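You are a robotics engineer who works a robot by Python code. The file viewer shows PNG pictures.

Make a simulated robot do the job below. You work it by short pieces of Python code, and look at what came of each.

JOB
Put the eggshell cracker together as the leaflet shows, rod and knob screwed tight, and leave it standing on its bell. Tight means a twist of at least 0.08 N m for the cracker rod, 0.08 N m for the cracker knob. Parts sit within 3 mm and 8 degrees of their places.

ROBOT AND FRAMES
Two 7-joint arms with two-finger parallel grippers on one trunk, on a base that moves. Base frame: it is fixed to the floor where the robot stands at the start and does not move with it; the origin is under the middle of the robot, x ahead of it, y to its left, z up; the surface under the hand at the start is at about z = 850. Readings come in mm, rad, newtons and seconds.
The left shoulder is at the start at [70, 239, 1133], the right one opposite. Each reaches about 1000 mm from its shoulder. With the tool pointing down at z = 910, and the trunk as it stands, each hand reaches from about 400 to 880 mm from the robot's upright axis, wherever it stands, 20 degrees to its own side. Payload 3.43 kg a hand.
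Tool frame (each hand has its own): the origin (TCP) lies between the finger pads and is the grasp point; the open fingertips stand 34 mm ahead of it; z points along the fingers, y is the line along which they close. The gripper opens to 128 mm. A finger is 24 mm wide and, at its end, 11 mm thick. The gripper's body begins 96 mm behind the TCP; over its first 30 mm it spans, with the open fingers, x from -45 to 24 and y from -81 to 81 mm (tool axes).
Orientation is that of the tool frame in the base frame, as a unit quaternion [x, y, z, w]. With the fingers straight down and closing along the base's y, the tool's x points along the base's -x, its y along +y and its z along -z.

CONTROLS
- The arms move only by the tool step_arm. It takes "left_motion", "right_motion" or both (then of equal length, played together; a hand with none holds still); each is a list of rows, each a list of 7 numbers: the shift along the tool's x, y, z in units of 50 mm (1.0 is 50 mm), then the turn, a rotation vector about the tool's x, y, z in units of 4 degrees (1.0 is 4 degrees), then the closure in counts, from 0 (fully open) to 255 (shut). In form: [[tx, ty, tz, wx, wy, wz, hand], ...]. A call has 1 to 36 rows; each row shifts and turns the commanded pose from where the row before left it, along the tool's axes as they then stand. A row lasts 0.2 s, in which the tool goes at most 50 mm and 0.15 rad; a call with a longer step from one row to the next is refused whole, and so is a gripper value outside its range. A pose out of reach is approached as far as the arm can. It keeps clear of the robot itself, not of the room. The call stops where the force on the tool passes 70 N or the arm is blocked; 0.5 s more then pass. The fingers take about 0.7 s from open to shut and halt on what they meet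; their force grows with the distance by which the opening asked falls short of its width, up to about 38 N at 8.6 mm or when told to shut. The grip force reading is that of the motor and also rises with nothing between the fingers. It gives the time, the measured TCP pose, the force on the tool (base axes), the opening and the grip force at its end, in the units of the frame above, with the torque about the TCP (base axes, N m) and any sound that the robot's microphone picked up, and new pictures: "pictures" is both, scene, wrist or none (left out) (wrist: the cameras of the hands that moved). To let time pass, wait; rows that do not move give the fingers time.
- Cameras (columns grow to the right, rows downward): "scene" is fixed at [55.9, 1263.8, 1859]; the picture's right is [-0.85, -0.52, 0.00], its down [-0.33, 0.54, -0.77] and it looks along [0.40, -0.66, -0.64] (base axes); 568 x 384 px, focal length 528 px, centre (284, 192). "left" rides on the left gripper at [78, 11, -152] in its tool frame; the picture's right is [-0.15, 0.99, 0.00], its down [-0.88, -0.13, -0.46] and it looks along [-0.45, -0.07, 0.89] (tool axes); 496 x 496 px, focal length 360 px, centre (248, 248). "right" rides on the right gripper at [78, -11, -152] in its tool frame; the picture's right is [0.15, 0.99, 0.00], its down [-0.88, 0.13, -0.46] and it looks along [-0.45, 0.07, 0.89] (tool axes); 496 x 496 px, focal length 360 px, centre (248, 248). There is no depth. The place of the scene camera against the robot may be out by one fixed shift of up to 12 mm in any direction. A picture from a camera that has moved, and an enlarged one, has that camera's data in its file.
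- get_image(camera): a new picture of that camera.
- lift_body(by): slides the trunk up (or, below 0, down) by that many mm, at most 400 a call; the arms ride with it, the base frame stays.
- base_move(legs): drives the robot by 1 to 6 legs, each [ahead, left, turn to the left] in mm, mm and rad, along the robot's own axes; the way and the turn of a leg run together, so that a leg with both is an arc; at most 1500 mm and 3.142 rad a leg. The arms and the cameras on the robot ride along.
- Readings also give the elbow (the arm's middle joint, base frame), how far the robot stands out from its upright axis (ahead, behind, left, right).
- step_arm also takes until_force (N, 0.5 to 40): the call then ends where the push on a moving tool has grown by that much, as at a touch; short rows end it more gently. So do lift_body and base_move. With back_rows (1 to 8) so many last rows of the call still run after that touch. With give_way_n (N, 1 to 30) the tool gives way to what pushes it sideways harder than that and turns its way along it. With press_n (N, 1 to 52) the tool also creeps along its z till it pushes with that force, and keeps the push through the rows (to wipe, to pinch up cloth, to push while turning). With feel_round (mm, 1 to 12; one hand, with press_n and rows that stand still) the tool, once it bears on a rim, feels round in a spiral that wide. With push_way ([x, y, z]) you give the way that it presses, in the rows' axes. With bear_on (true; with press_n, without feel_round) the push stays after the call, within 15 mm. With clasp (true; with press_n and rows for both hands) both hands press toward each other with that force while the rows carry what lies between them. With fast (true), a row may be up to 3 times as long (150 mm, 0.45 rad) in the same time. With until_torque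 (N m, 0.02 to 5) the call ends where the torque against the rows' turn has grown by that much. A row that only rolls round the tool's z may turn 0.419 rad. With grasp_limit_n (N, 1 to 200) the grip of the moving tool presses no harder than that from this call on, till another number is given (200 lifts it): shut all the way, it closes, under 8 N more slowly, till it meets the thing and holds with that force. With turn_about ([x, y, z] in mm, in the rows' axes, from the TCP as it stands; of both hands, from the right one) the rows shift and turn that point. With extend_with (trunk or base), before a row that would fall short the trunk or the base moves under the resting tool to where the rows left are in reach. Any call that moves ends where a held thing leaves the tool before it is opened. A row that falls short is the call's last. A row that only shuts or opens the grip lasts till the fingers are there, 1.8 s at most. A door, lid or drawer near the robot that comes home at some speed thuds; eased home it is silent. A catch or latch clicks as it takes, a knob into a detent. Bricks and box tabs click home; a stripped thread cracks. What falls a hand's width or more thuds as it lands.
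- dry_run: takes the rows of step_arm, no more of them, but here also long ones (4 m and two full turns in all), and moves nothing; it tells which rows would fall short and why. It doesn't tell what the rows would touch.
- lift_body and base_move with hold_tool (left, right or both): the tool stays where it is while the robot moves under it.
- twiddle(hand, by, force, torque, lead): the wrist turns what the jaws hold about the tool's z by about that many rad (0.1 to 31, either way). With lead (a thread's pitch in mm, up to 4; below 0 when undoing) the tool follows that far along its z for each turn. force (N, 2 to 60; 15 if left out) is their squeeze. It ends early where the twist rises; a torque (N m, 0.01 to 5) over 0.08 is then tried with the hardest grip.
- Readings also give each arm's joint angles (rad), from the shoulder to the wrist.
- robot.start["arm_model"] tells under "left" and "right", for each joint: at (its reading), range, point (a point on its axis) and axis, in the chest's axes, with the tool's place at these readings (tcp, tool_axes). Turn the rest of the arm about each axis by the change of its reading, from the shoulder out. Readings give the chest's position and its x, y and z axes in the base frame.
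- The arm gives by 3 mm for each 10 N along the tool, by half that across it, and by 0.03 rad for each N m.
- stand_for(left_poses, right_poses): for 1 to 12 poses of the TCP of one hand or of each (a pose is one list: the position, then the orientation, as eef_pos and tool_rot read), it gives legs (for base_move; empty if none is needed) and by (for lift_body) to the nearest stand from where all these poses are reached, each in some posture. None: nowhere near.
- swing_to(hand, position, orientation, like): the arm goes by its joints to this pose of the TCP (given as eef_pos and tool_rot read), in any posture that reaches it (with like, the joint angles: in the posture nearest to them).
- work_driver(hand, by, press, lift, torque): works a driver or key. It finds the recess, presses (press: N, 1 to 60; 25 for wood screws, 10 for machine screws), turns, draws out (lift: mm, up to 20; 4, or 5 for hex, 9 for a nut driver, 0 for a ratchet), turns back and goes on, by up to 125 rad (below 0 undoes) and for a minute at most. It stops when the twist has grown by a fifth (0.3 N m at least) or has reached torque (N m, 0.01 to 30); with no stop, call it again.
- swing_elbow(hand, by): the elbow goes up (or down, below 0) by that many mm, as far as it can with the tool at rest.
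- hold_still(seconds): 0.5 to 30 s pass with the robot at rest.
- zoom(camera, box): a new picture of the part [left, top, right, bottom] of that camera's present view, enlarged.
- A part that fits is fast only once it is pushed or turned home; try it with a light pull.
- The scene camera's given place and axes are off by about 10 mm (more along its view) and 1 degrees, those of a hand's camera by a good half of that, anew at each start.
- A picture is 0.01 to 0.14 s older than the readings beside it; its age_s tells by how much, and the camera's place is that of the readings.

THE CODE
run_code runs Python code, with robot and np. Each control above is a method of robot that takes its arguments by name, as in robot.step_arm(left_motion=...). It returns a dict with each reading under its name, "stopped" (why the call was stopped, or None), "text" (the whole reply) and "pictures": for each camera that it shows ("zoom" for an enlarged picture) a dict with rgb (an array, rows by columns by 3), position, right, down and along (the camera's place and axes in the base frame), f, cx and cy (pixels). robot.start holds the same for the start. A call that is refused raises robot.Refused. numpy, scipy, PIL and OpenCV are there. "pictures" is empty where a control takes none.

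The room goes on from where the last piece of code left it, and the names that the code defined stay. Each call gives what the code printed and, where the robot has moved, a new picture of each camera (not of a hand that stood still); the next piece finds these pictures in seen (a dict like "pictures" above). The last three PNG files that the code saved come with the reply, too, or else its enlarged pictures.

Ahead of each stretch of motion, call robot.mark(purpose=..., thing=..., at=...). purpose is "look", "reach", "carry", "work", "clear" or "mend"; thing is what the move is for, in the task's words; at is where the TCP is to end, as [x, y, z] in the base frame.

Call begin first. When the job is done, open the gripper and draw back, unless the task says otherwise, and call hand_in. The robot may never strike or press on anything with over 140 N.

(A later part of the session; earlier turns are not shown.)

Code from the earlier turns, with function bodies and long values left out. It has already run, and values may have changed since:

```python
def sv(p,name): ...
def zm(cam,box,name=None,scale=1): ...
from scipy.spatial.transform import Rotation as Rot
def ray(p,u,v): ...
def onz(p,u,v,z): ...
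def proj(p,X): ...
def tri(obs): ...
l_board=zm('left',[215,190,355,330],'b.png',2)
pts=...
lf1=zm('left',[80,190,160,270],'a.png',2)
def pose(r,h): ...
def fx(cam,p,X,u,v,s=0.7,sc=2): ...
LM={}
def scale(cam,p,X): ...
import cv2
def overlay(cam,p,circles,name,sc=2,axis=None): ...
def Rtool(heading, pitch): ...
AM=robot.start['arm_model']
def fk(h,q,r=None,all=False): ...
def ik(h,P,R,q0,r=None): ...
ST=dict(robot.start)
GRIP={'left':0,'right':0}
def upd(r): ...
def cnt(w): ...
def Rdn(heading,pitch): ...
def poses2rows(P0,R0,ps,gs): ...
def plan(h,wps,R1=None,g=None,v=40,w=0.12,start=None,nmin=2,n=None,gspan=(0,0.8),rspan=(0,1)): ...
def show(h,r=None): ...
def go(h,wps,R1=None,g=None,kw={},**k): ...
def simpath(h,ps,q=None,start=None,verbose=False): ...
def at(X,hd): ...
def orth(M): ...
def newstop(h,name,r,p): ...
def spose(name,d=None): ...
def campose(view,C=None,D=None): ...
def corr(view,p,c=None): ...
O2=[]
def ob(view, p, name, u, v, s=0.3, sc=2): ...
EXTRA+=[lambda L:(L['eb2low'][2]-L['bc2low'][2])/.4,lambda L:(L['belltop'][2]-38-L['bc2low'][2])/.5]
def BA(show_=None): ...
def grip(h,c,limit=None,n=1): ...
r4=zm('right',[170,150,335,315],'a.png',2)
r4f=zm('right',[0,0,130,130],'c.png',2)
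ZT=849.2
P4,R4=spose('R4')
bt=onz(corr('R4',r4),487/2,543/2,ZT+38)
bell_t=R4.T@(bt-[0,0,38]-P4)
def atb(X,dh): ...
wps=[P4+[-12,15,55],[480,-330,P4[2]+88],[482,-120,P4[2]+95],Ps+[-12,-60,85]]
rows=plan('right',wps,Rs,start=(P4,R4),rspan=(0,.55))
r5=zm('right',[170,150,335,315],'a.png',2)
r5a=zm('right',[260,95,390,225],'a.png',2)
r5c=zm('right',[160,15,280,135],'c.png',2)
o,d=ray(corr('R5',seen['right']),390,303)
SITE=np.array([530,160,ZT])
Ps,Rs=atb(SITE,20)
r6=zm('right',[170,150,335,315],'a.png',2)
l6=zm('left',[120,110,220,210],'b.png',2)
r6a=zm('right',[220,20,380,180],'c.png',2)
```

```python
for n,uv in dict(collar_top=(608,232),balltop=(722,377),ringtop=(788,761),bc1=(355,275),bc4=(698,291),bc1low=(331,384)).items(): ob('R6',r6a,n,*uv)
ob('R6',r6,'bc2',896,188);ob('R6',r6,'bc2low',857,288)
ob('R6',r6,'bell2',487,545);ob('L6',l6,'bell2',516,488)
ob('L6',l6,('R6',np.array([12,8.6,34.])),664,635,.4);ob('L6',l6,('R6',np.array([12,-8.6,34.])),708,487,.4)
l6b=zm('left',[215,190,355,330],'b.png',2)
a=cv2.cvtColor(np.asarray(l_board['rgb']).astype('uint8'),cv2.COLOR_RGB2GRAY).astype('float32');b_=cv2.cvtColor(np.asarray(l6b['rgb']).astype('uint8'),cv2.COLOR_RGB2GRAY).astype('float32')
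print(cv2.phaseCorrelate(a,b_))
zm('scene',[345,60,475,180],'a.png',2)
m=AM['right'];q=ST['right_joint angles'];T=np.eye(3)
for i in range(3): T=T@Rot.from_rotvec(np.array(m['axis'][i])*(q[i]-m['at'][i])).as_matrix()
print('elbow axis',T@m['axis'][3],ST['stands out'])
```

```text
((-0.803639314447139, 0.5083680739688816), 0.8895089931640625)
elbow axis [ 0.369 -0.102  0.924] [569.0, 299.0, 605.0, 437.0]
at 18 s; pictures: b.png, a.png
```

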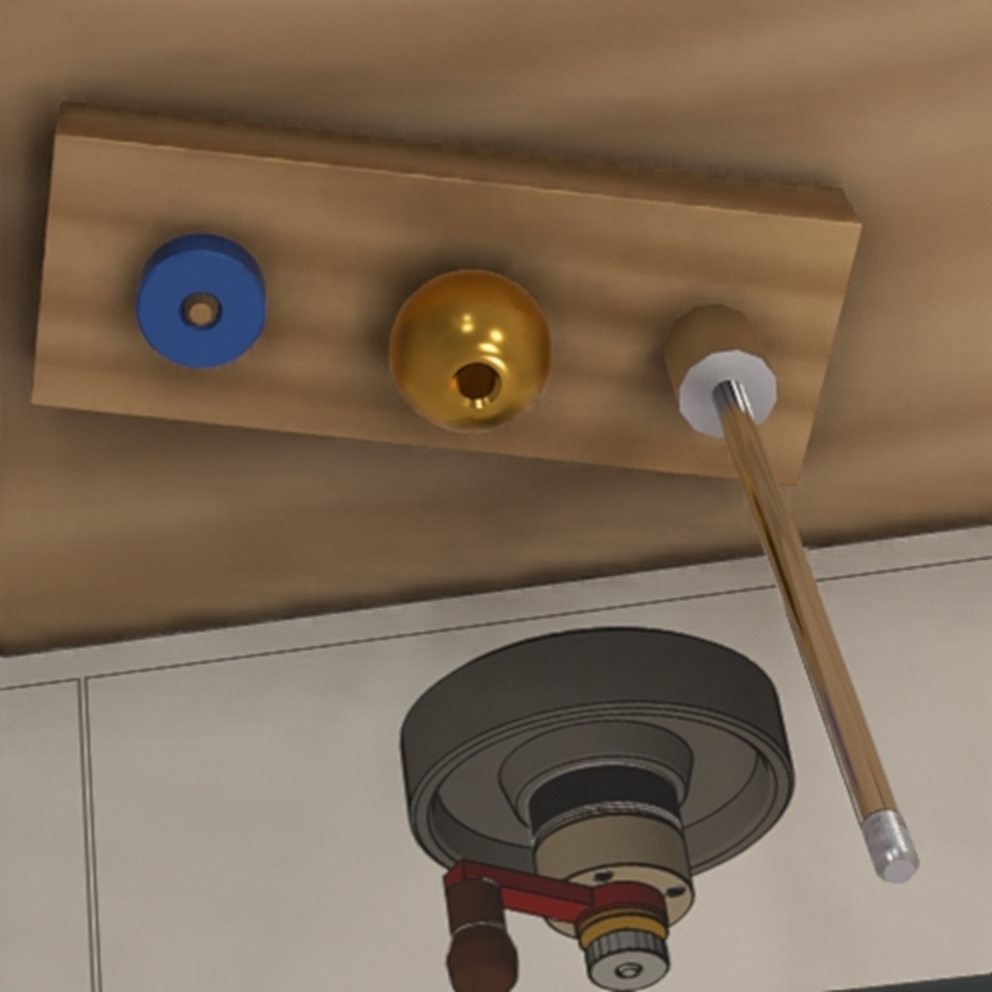

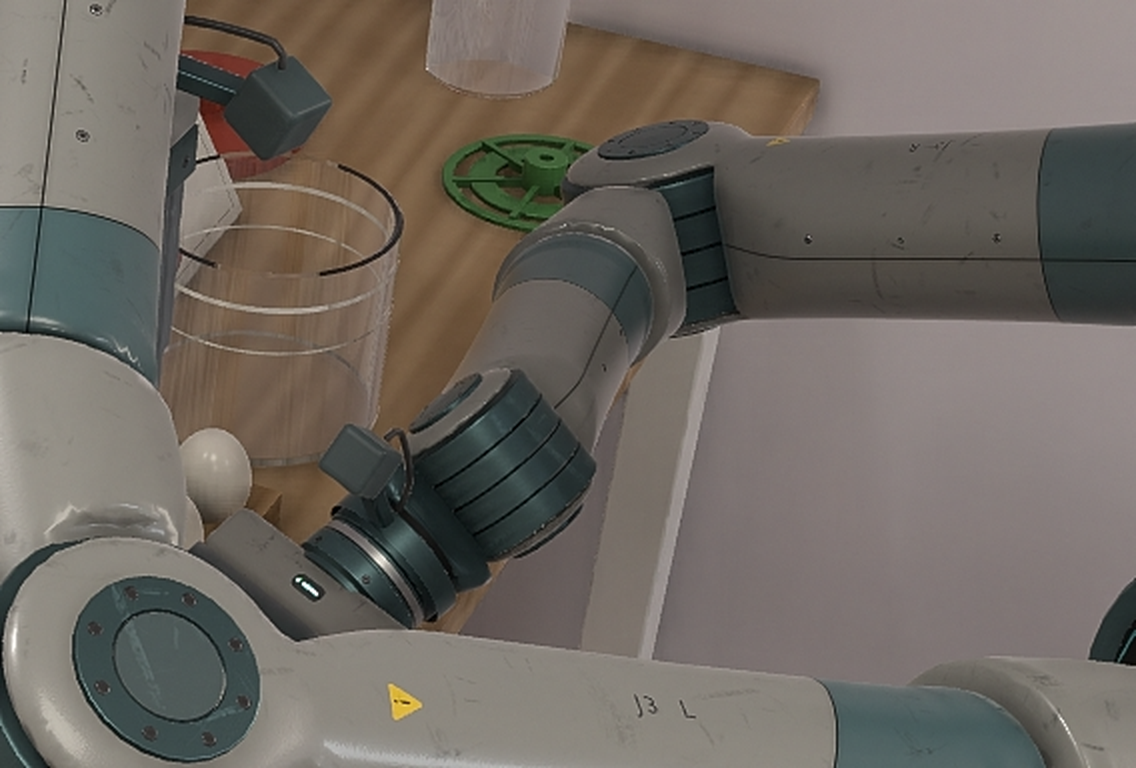

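```python
for k,(a,b_) in pts.items(): ob('L6',l6b,k,b_[0]-1.6,b_[1]+1.0)
EXTRA.append(lambda L:(L['bell2'][2]-38-L['bc2low'][2])/.4)
BA(['bell2','collar_top','rodtip','balltop','ballc','ringtop','knobtop','bc1','bc1low'])
B=LM['bell2']-[0,0,38];hd=62;hv=np.array([np.cos(np.radians(hd)),np.sin(np.radians(hd)),0])
P6,R6=spose('R6');Ph,Rh=at(B+[0,0,2.2]+2*hv,hd);print(P6,Ph)
robot.mark(purpose='reach',thing='cracker bell (steady it by the skirt)',at=Ph.tolist())
c=cnt(54);GRIP['right']=c
rows=[[0,0,0,0,0,0,c]]+plan('right',[Ph],Rh,start=(P6,R6),nmin=4)
r=upd(robot.step_arm(right_motion=rows));show('right')
r7=zm('right',[170,150,335,315],'a.png',2);print(newstop('right','R7',ST,r7))
l7=zm('left',[120,110,220,210],'b.png',2)
r7a=zm('right',[220,20,380,180],'c.png',2)
```

```text
left [0.1 4.9 4.3] [-0.45 -0.23 -0.03]
right [-4.  -1.5  1.7] [-0.16  0.43 -0.37]
scene [-3.3 -5.7 10.9] [-0.03  1.1   0.7 ]
R4 [-0.9  0.1 -0.3] [-0.     0.     0.001] [ 508.3 -470.2  899.6]
R5 [ 0.7 -0.7 -0.6] [-0.001 -0.    -0.001] [513.3  89.5 984. ]
R6 [-0.1  0.1 -0.3] [ 0. -0.  0.] [524.  147.3 899. ]
L6 [-0.1 -0.9 -0.2] [-0.  0.  0.] [ 516.7  253.4 1149.6]
bell2 [531.  160.4 887.6]
collar_top [667.  319.3 886.5]
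rodtip [ 667.   319.2 1025.1]
balltop [654.7 274.  893.8]
ballc [654.9 274.  880. ]
ringtop [641.5 225.9 875.5]
knobtop [541.3 393.2 875.1]
bc1 [646.2 348.2 866.3]
bc1low [646.1 348.2 849.1]
rms 0.53
  res scene ('R2', array([12. , 29.4, 34. ])) [2.3 1. ]
  res R4 ('R4', array([12. , -8.4, 34. ])) [2.4 0.1]
[524.024 147.287 899.044] [520.448 140.613 878.309]
right P [521.1 138.9 878. ] z [ 0.416  0.779 -0.469] x [0.221 0.414 0.883] F [-0.1, -0.2, 0.3] T [0.01, 0.02, 0.0] w 53.9 gf 0.1 
  q [1.096, 0.41, -1.468, 2.168, -2.714, 0.885, 0.834] elb [429.6, -382.1, 949.8] stop None
(array([520.418, 139.823, 877.942]), array([[ 0.222,  0.882,  0.416],
       [ 0.414, -0.471,  0.779],
       [ 0.883, -0.001, -0.47 ]]))
at 20 s; pictures: scene, right, a.png, b.png, c.png
```

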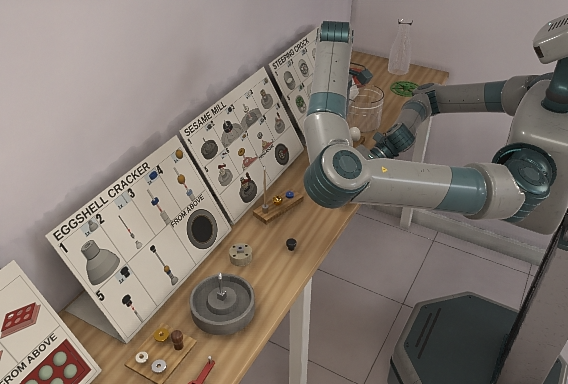

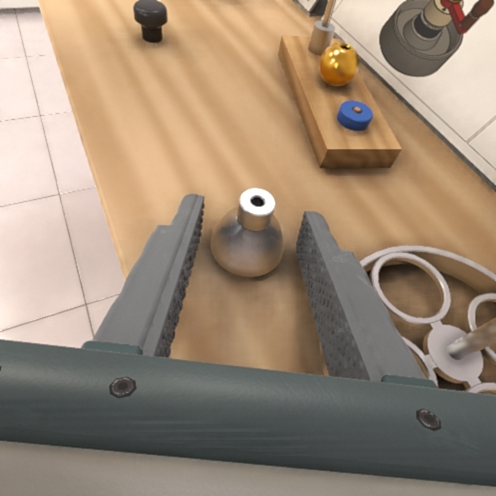

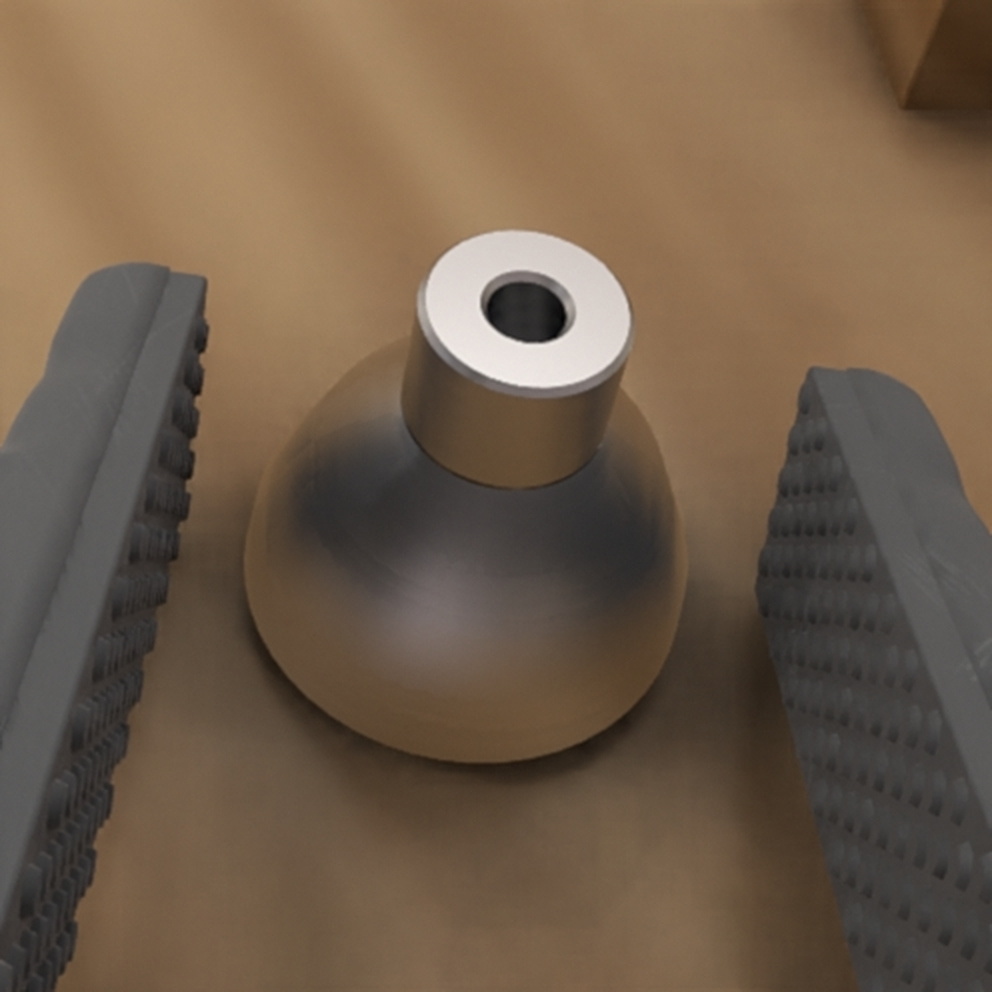

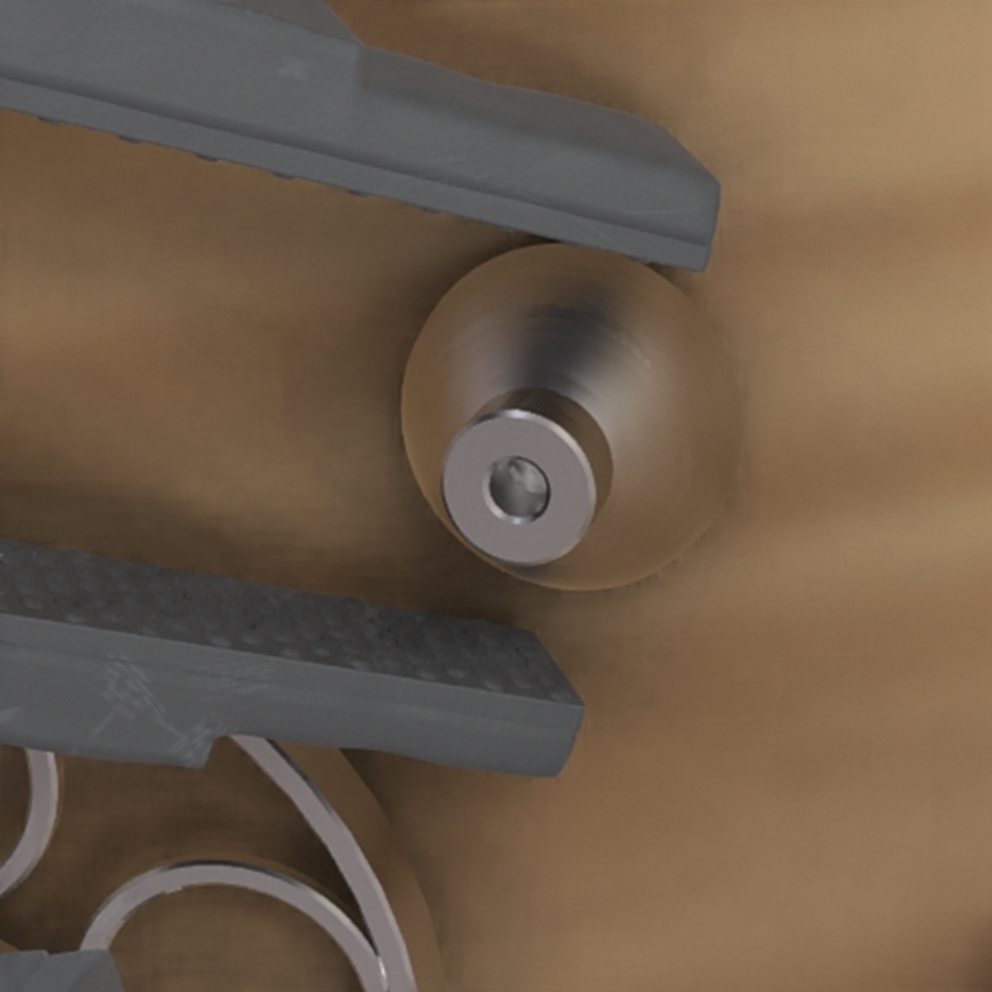

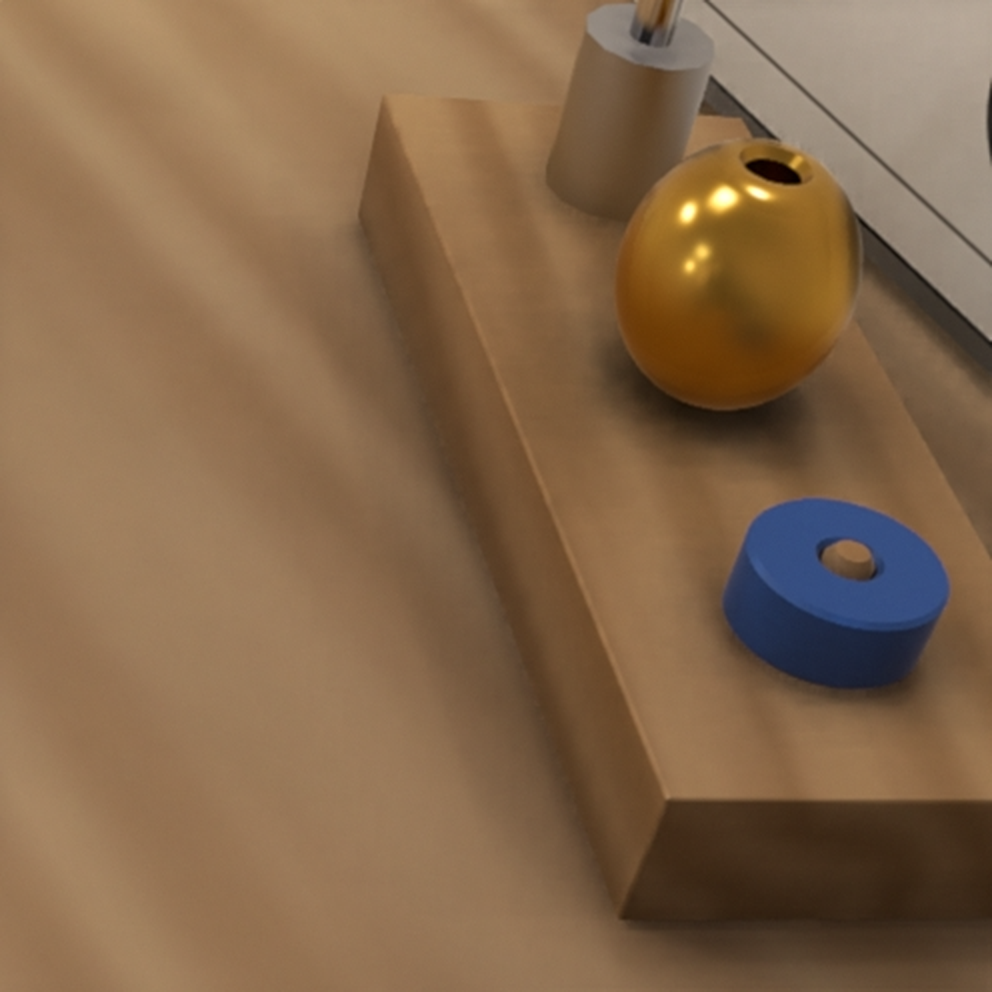

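```python
for n,uv in dict(collar_top=(650,37),balltop=(776,163),ringtop=(849,560),bc1=(385,94),bc4=(742,117),bc1low=(358,218),bc2=(668,799),bc2low=(622,919)).items(): ob('R7',r7a,n,*uv)
ob('R7',r7,'bell2',528,307)
ob('L6',l7,('R7',np.array([12,27,34.])),585,706,.4);ob('L6',l7,('R7',np.array([12,-27,34.])),705,272,.4);ob('L6',l7,('R7',np.array([-12,27,34.])),532,631,.4)
BA(['bell2','collar_top','rodtip','balltop','ballc','ringtop','knobtop','bc1','bc1low'])
B=LM['bell2']-[0,0,38];P7,R7=spose('R7');c=P7+R7@[-12,0,34]-B;print('corner beyond',c@hv,'side',c@R7[:,1],'height',c[2])
```

```text
left [0.3 5.  4.3] [-0.42 -0.26 -0.03]
right [-4.  -1.4  1.7] [-0.13  0.43 -0.37]
scene [-3.2 -6.3 12.2] [-0.05  1.11  0.69]
R5 [ 0.6 -0.6 -0.7] [-0.001 -0.    -0.001] [513.3  89.6 983.9]
R6 [-0.1  0.1 -0.1] [-0.    -0.     0.001] [524.  147.3 899.2]
L6 [ 0.  -1.  -0.3] [-0.001  0.001 -0.   ] [ 516.8  253.3 1149.6]
R7 [ 0.  -0.1 -0.2] [ 0.001 -0.    -0.   ] [520.4 139.7 877.7]
bell2 [530.9 160.3 887.8]
collar_top [666.7 319.  886.7]
rodtip [ 666.7  319.  1025.3]
balltop [654.3 273.8 894.2]
ballc [654.5 273.8 880.4]
ringtop [641.2 225.7 875.8]
knobtop [541.1 392.9 875.5]
bc1 [646.  347.9 866.7]
bc1low [645.9 347.9 849.2]
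rms 0.54
  res scene ('R2', array([12. , 29.4, 34. ])) [2.2 1. ]
  res R4 ('R4', array([12. , -8.4, 34. ])) [2.5 0.1]
corner beyond 1.3015747231664894 side 0.4617597737922166 height 1.3600539316814775
at 20 s; pictures: none, as the robot has not moved
```

```python
d=R7.T@(hv*0.9-R7[:,1]*0.3)/50
r=upd(robot.step_arm(right_motion=[[*d,0,0,0,cnt(48)],[0,0,0,0,0,0,255]],grasp_limit_n=25));GRIP['right']=255;show('right')
r8=zm('right',[170,150,335,315],'a.png',2)
def Rdown(az): return Rtool(az,90)
rod=np.array([666.7,319,1025.3])
robot.mark(purpose='reach',thing='cracker rod',at=[666.7,319,1009.0])
r=go('left',[[630,303,1125],[666.7,319,1075]],Rdown(170),cnt(30),start=spose('L6'))
l9=zm('left',[130,110,370,350],'b.png',2);print(newstop('left','L9',ST,l9))
r9=zm('right',[170,150,335,315],'c.png',2);show('right')
```

```text
right P [521.7 140.3 878.6] z [ 0.416  0.777 -0.472] x [0.222 0.416 0.882] F [-0.7, 0.1, 2.5] T [0.02, -0.01, 0.03] w 38.7 gf 22.5 
  q [1.1, 0.407, -1.468, 2.164, -2.709, 0.887, 0.833] elb [433.3, -376.7, 952.8] stop None
left P [ 664.   317.1 1077.1] z [-0.002  0.002 -1.   ] x [-0.986  0.169  0.002] F [-0.2, 0.0, -0.1] T [0.01, 0.0, 0.0] w 29.9 gf 0.1 
  q [1.95, 0.742, -1.702, 1.44, 1.827, -1.731, 0.529] elb [383.0, 504.8, 1253.6] stop None
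(array([ 663.758,  317.298, 1077.266]), array([[-0.985,  0.17 , -0.002],
       [ 0.17 ,  0.985,  0.001],
       [ 0.002,  0.001, -1.   ]]))
right P [521.7 140.3 878.6] z [ 0.416  0.777 -0.472] x [0.222 0.416 0.882] F [0.3, 1.0, 3.3] T [0.04, 0.01, -0.01] w 38.7 gf 22.6 
  q [1.098, 0.407, -1.468, 2.166, -2.71, 0.887, 0.833] elb [433.3, -376.7, 952.8] stop None
at 24 s; pictures: scene, right, left, a.png, b.png, c.png
```

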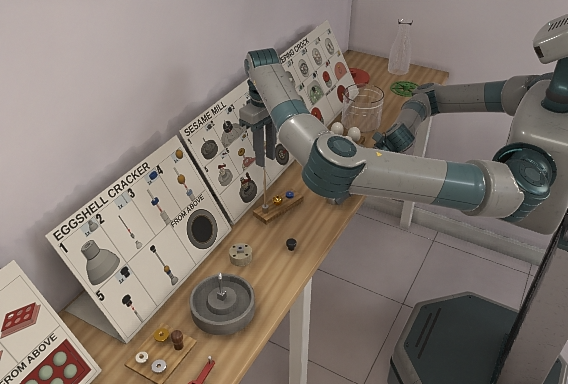

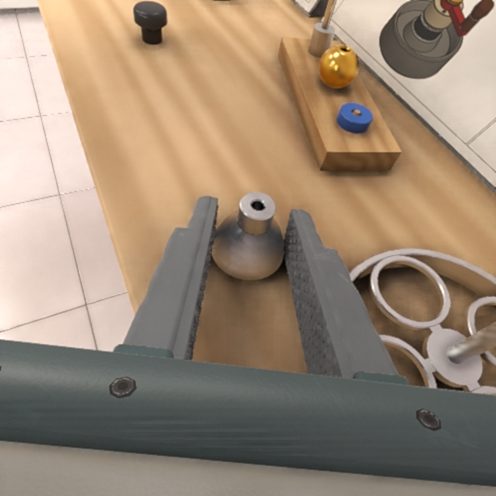

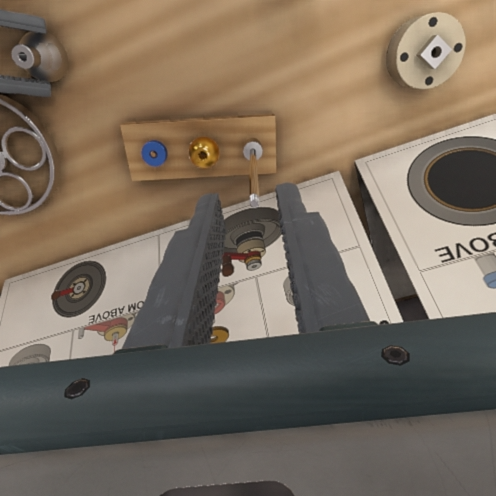

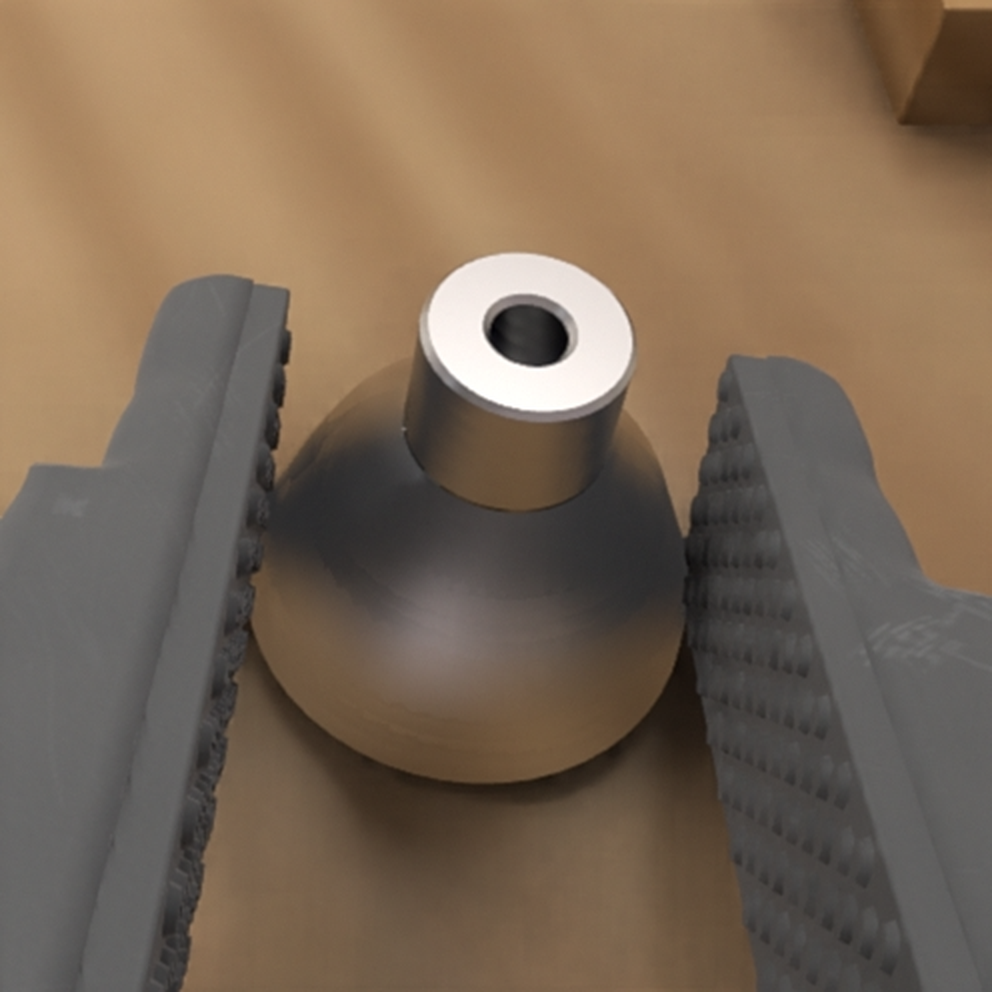

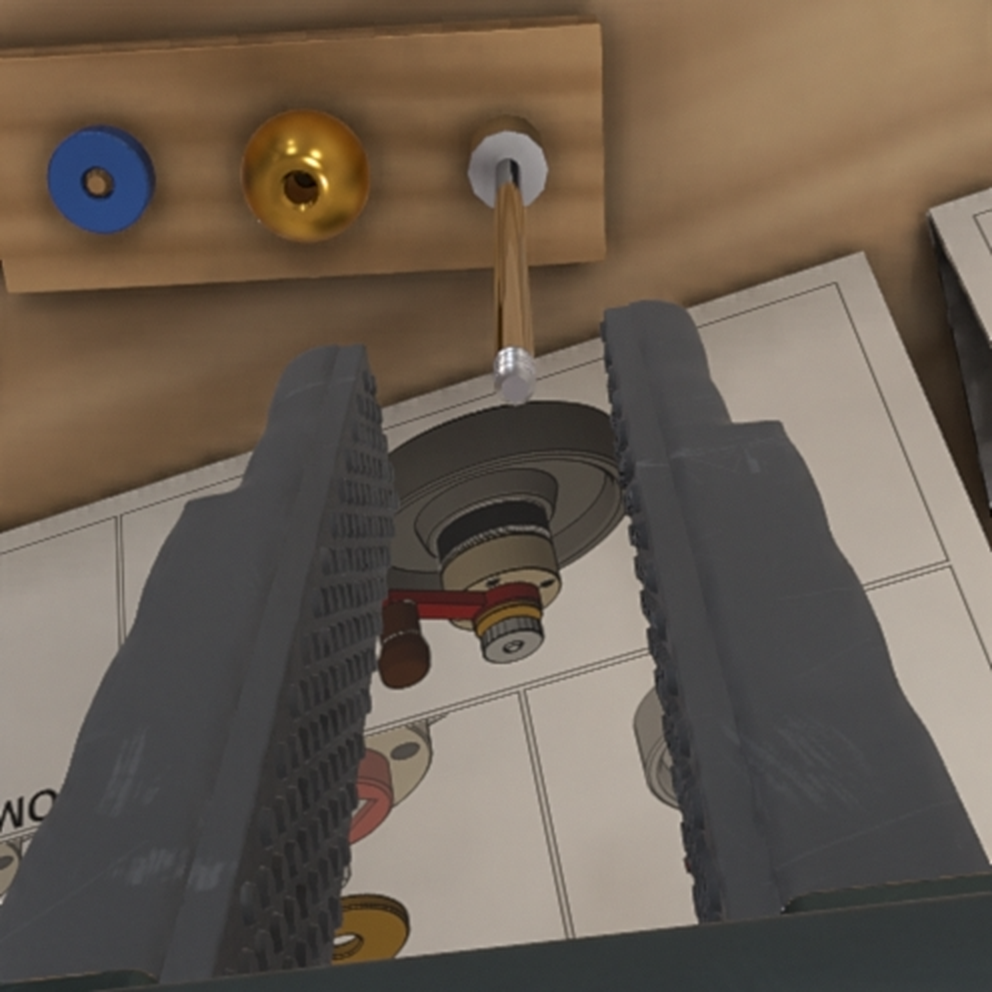

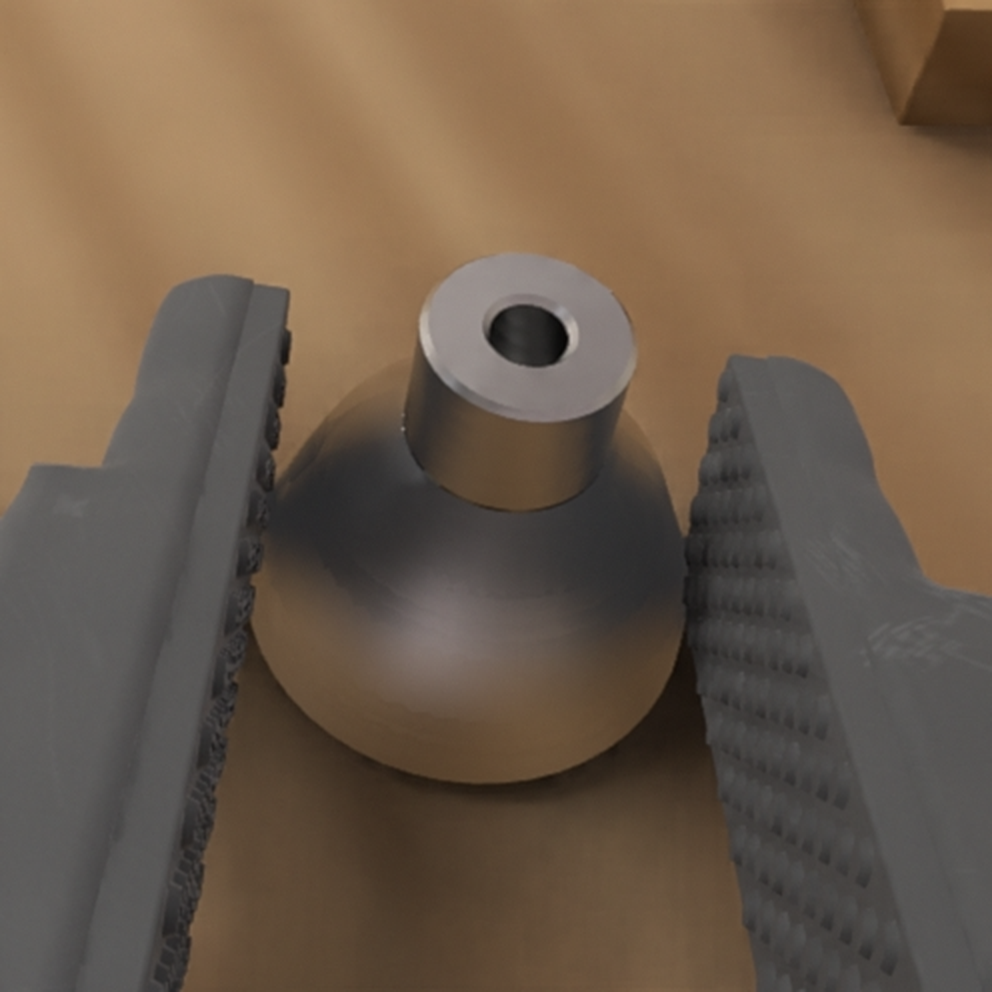

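```python
l9a=zm('left',[205,125,305,225],'a.png',2)
s9=zm('scene',[240,140,295,190],'b.png',2)
l9f=zm('left',[0,0,496,496],'c.png',3)
```

```text
at 24 s; pictures: a.png, b.png, c.png
```

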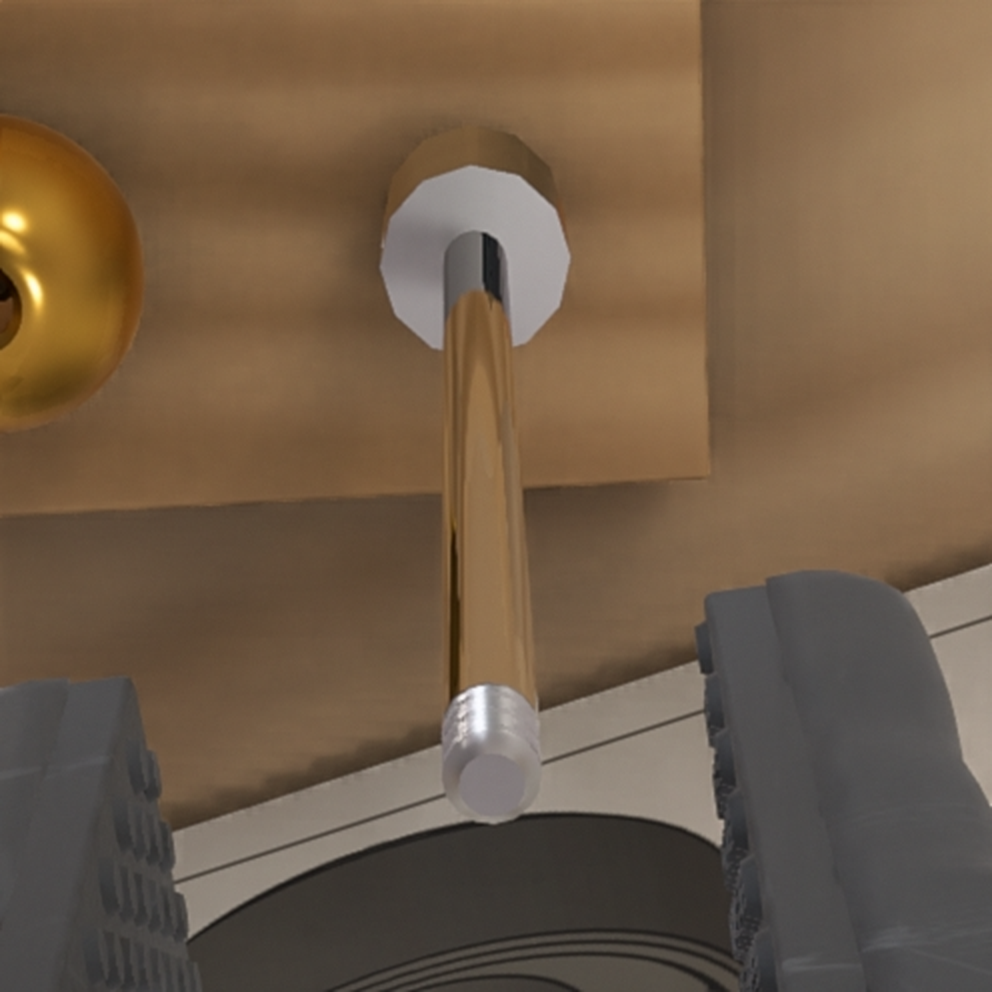

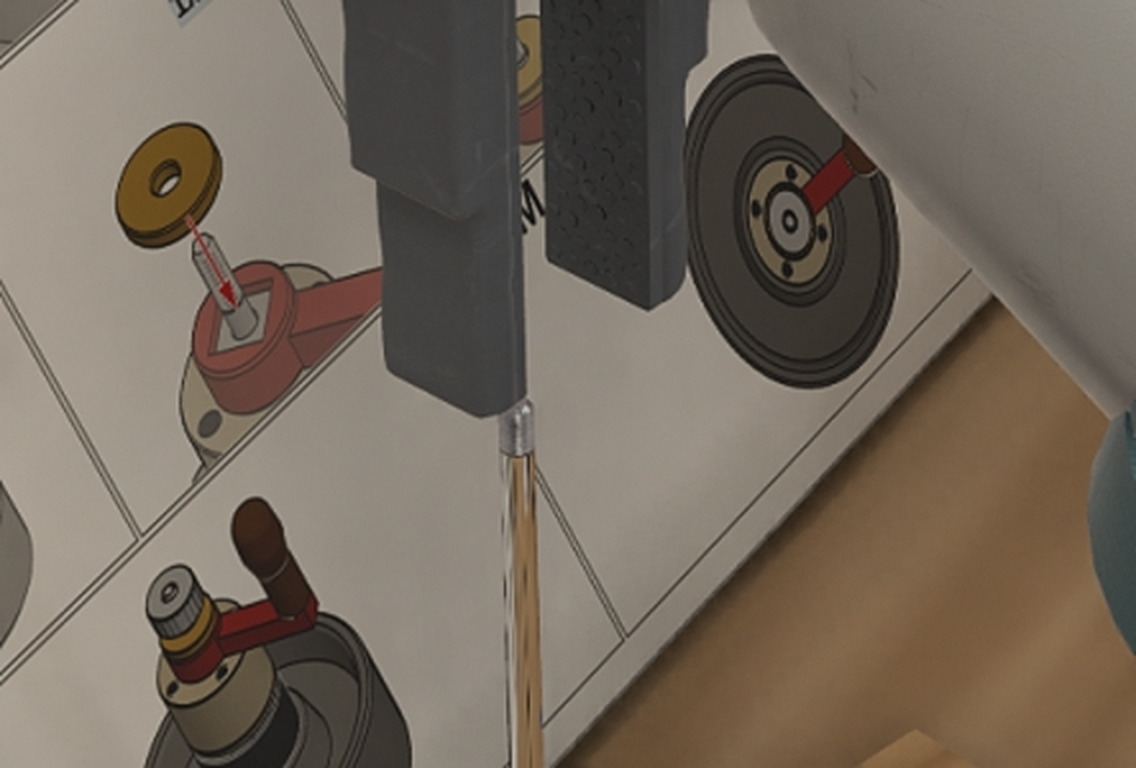

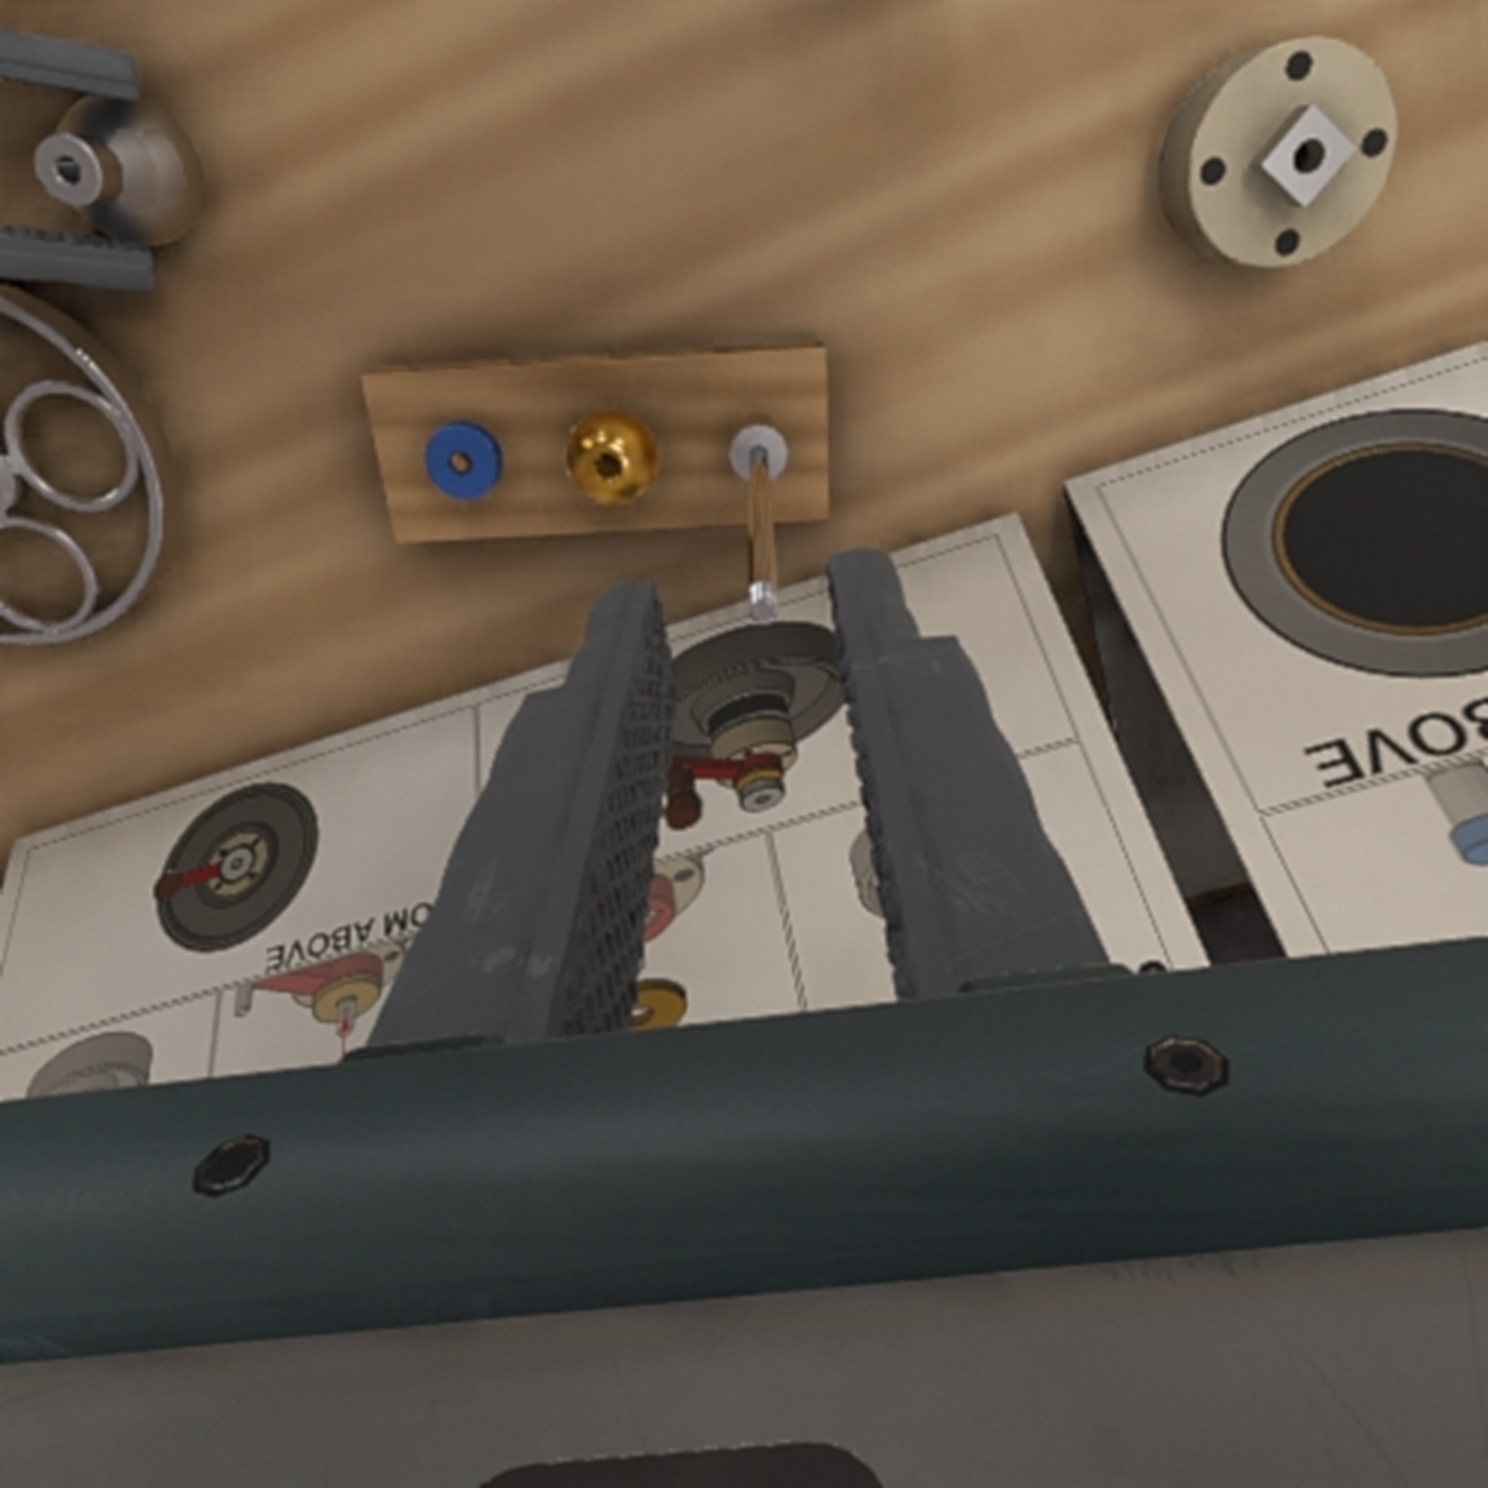

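```python
ob('L9',l9a,'rodtip',492,786,.2);ob('L9',l9a,'collar_top',475,262,.2);ob('L9',l9a,'bc4',709,476)
for n,uv in dict(ringtop=(98,183),balltop=(300,187),ballc=(306,176),bc1=(601,25),bc3=(8,293),lf1=(835,282)).items(): ob('L9',l9,n,*uv)
for n,uv in dict(h1=(1298,66),h2=(1374,143),fa=(237,863),bc2=(362,377),lf2=(1098,488)).items(): ob('L9',l9f,n,*uv,s=.4,sc=3)
ob('L9',l9a,('L9',np.array([12,15,34.])),705,594,.7);ob('L9',l9a,('L9',np.array([12,-15,34.])),131,677,.7)
ob('scene',s9,('L9',np.array([12,-15,34.])),649,311,.3);ob('scene',s9,('L9',np.array([-12,-15,34.])),547,261,.3)
BA(['bell2','collar_top','rodtip','balltop','ballc','ringtop','knobtop','bc1','bc1low'])
P9,R9=spose('L9');print(R9.T@(LM['rodtip']-P9),R9.T@(LM['collar_top']-P9))
```

```text
left [0.2 4.7 4.2] [-0.49 -0.26 -0.02]
right [-4.1 -1.4  1.8] [-0.12  0.44 -0.36]
scene [-3.5 -6.9 12. ] [-0.07  1.12  0.7 ]
R6 [ 0.   0.1 -0.1] [-0.    -0.     0.001] [524.1 147.2 899.2]
L6 [ 0.1 -1.1 -0.2] [ 0.     0.001 -0.   ] [ 516.9  253.2 1149.7]
R7 [ 0.2 -0.2 -0.2] [ 0.001 -0.    -0.   ] [520.6 139.7 877.7]
L9 [-0.8  0.2  0.1] [-0.001 -0.001  0.   ] [ 663.   317.5 1077.3]
bell2 [531.  160.3 887.8]
collar_top [666.9 319.  886.7]
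rodtip [ 667.3  318.9 1025.1]
balltop [654.5 273.9 894.1]
ballc [654.7 273.8 880.4]
ringtop [641.5 225.8 875.7]
knobtop [541.4 392.9 875.5]
bc1 [646.3 348.1 866.6]
bc1low [646.1 347.9 849.2]
rms 0.57
  res scene ('R2', array([12. , 29.4, 34. ])) [2.2 1. ]
  res R4 ('R4', array([12. , -8.4, 34. ])) [2.4 0.1]
[-4.076  2.065 52.226] [ -3.807   2.15  190.629]
at 24 s; pictures: none, as the robot has not moved
```

```python
T=np.array([667.2,318.95,1009.0])
r=go('left',[T+[0,0,30],T],Rdown(170),cnt(20),start=(P9,R9),v=25)
l10=zm('left',[175,140,345,310],'a.png',2);print(newstop('left','L10',ST,l10))
s10=zm('scene',[240,150,295,200],'b.png',2)
l10f=zm('left',[0,0,496,496],'c.png',3)
```

```text
left P [ 668.3  319.1 1007. ] z [-0.002  0.    -1.   ] x [-0.984  0.177  0.002] F [0.0, 0.3, 0.3] T [-0.01, 0.0, 0.05] w 20.9 gf 0.1 
  q [1.857, 0.766, -1.733, 1.494, 1.77, -1.625, 0.538] elb [389.1, 514.1, 1221.2] stop None
(array([ 668.153,  319.011, 1006.976]), array([[-0.984,  0.177, -0.002],
       [ 0.177,  0.984, -0.   ],
       [ 0.002, -0.001, -1.   ]]))
at 25 s; pictures: scene, left, a.png, b.png, c.png
```

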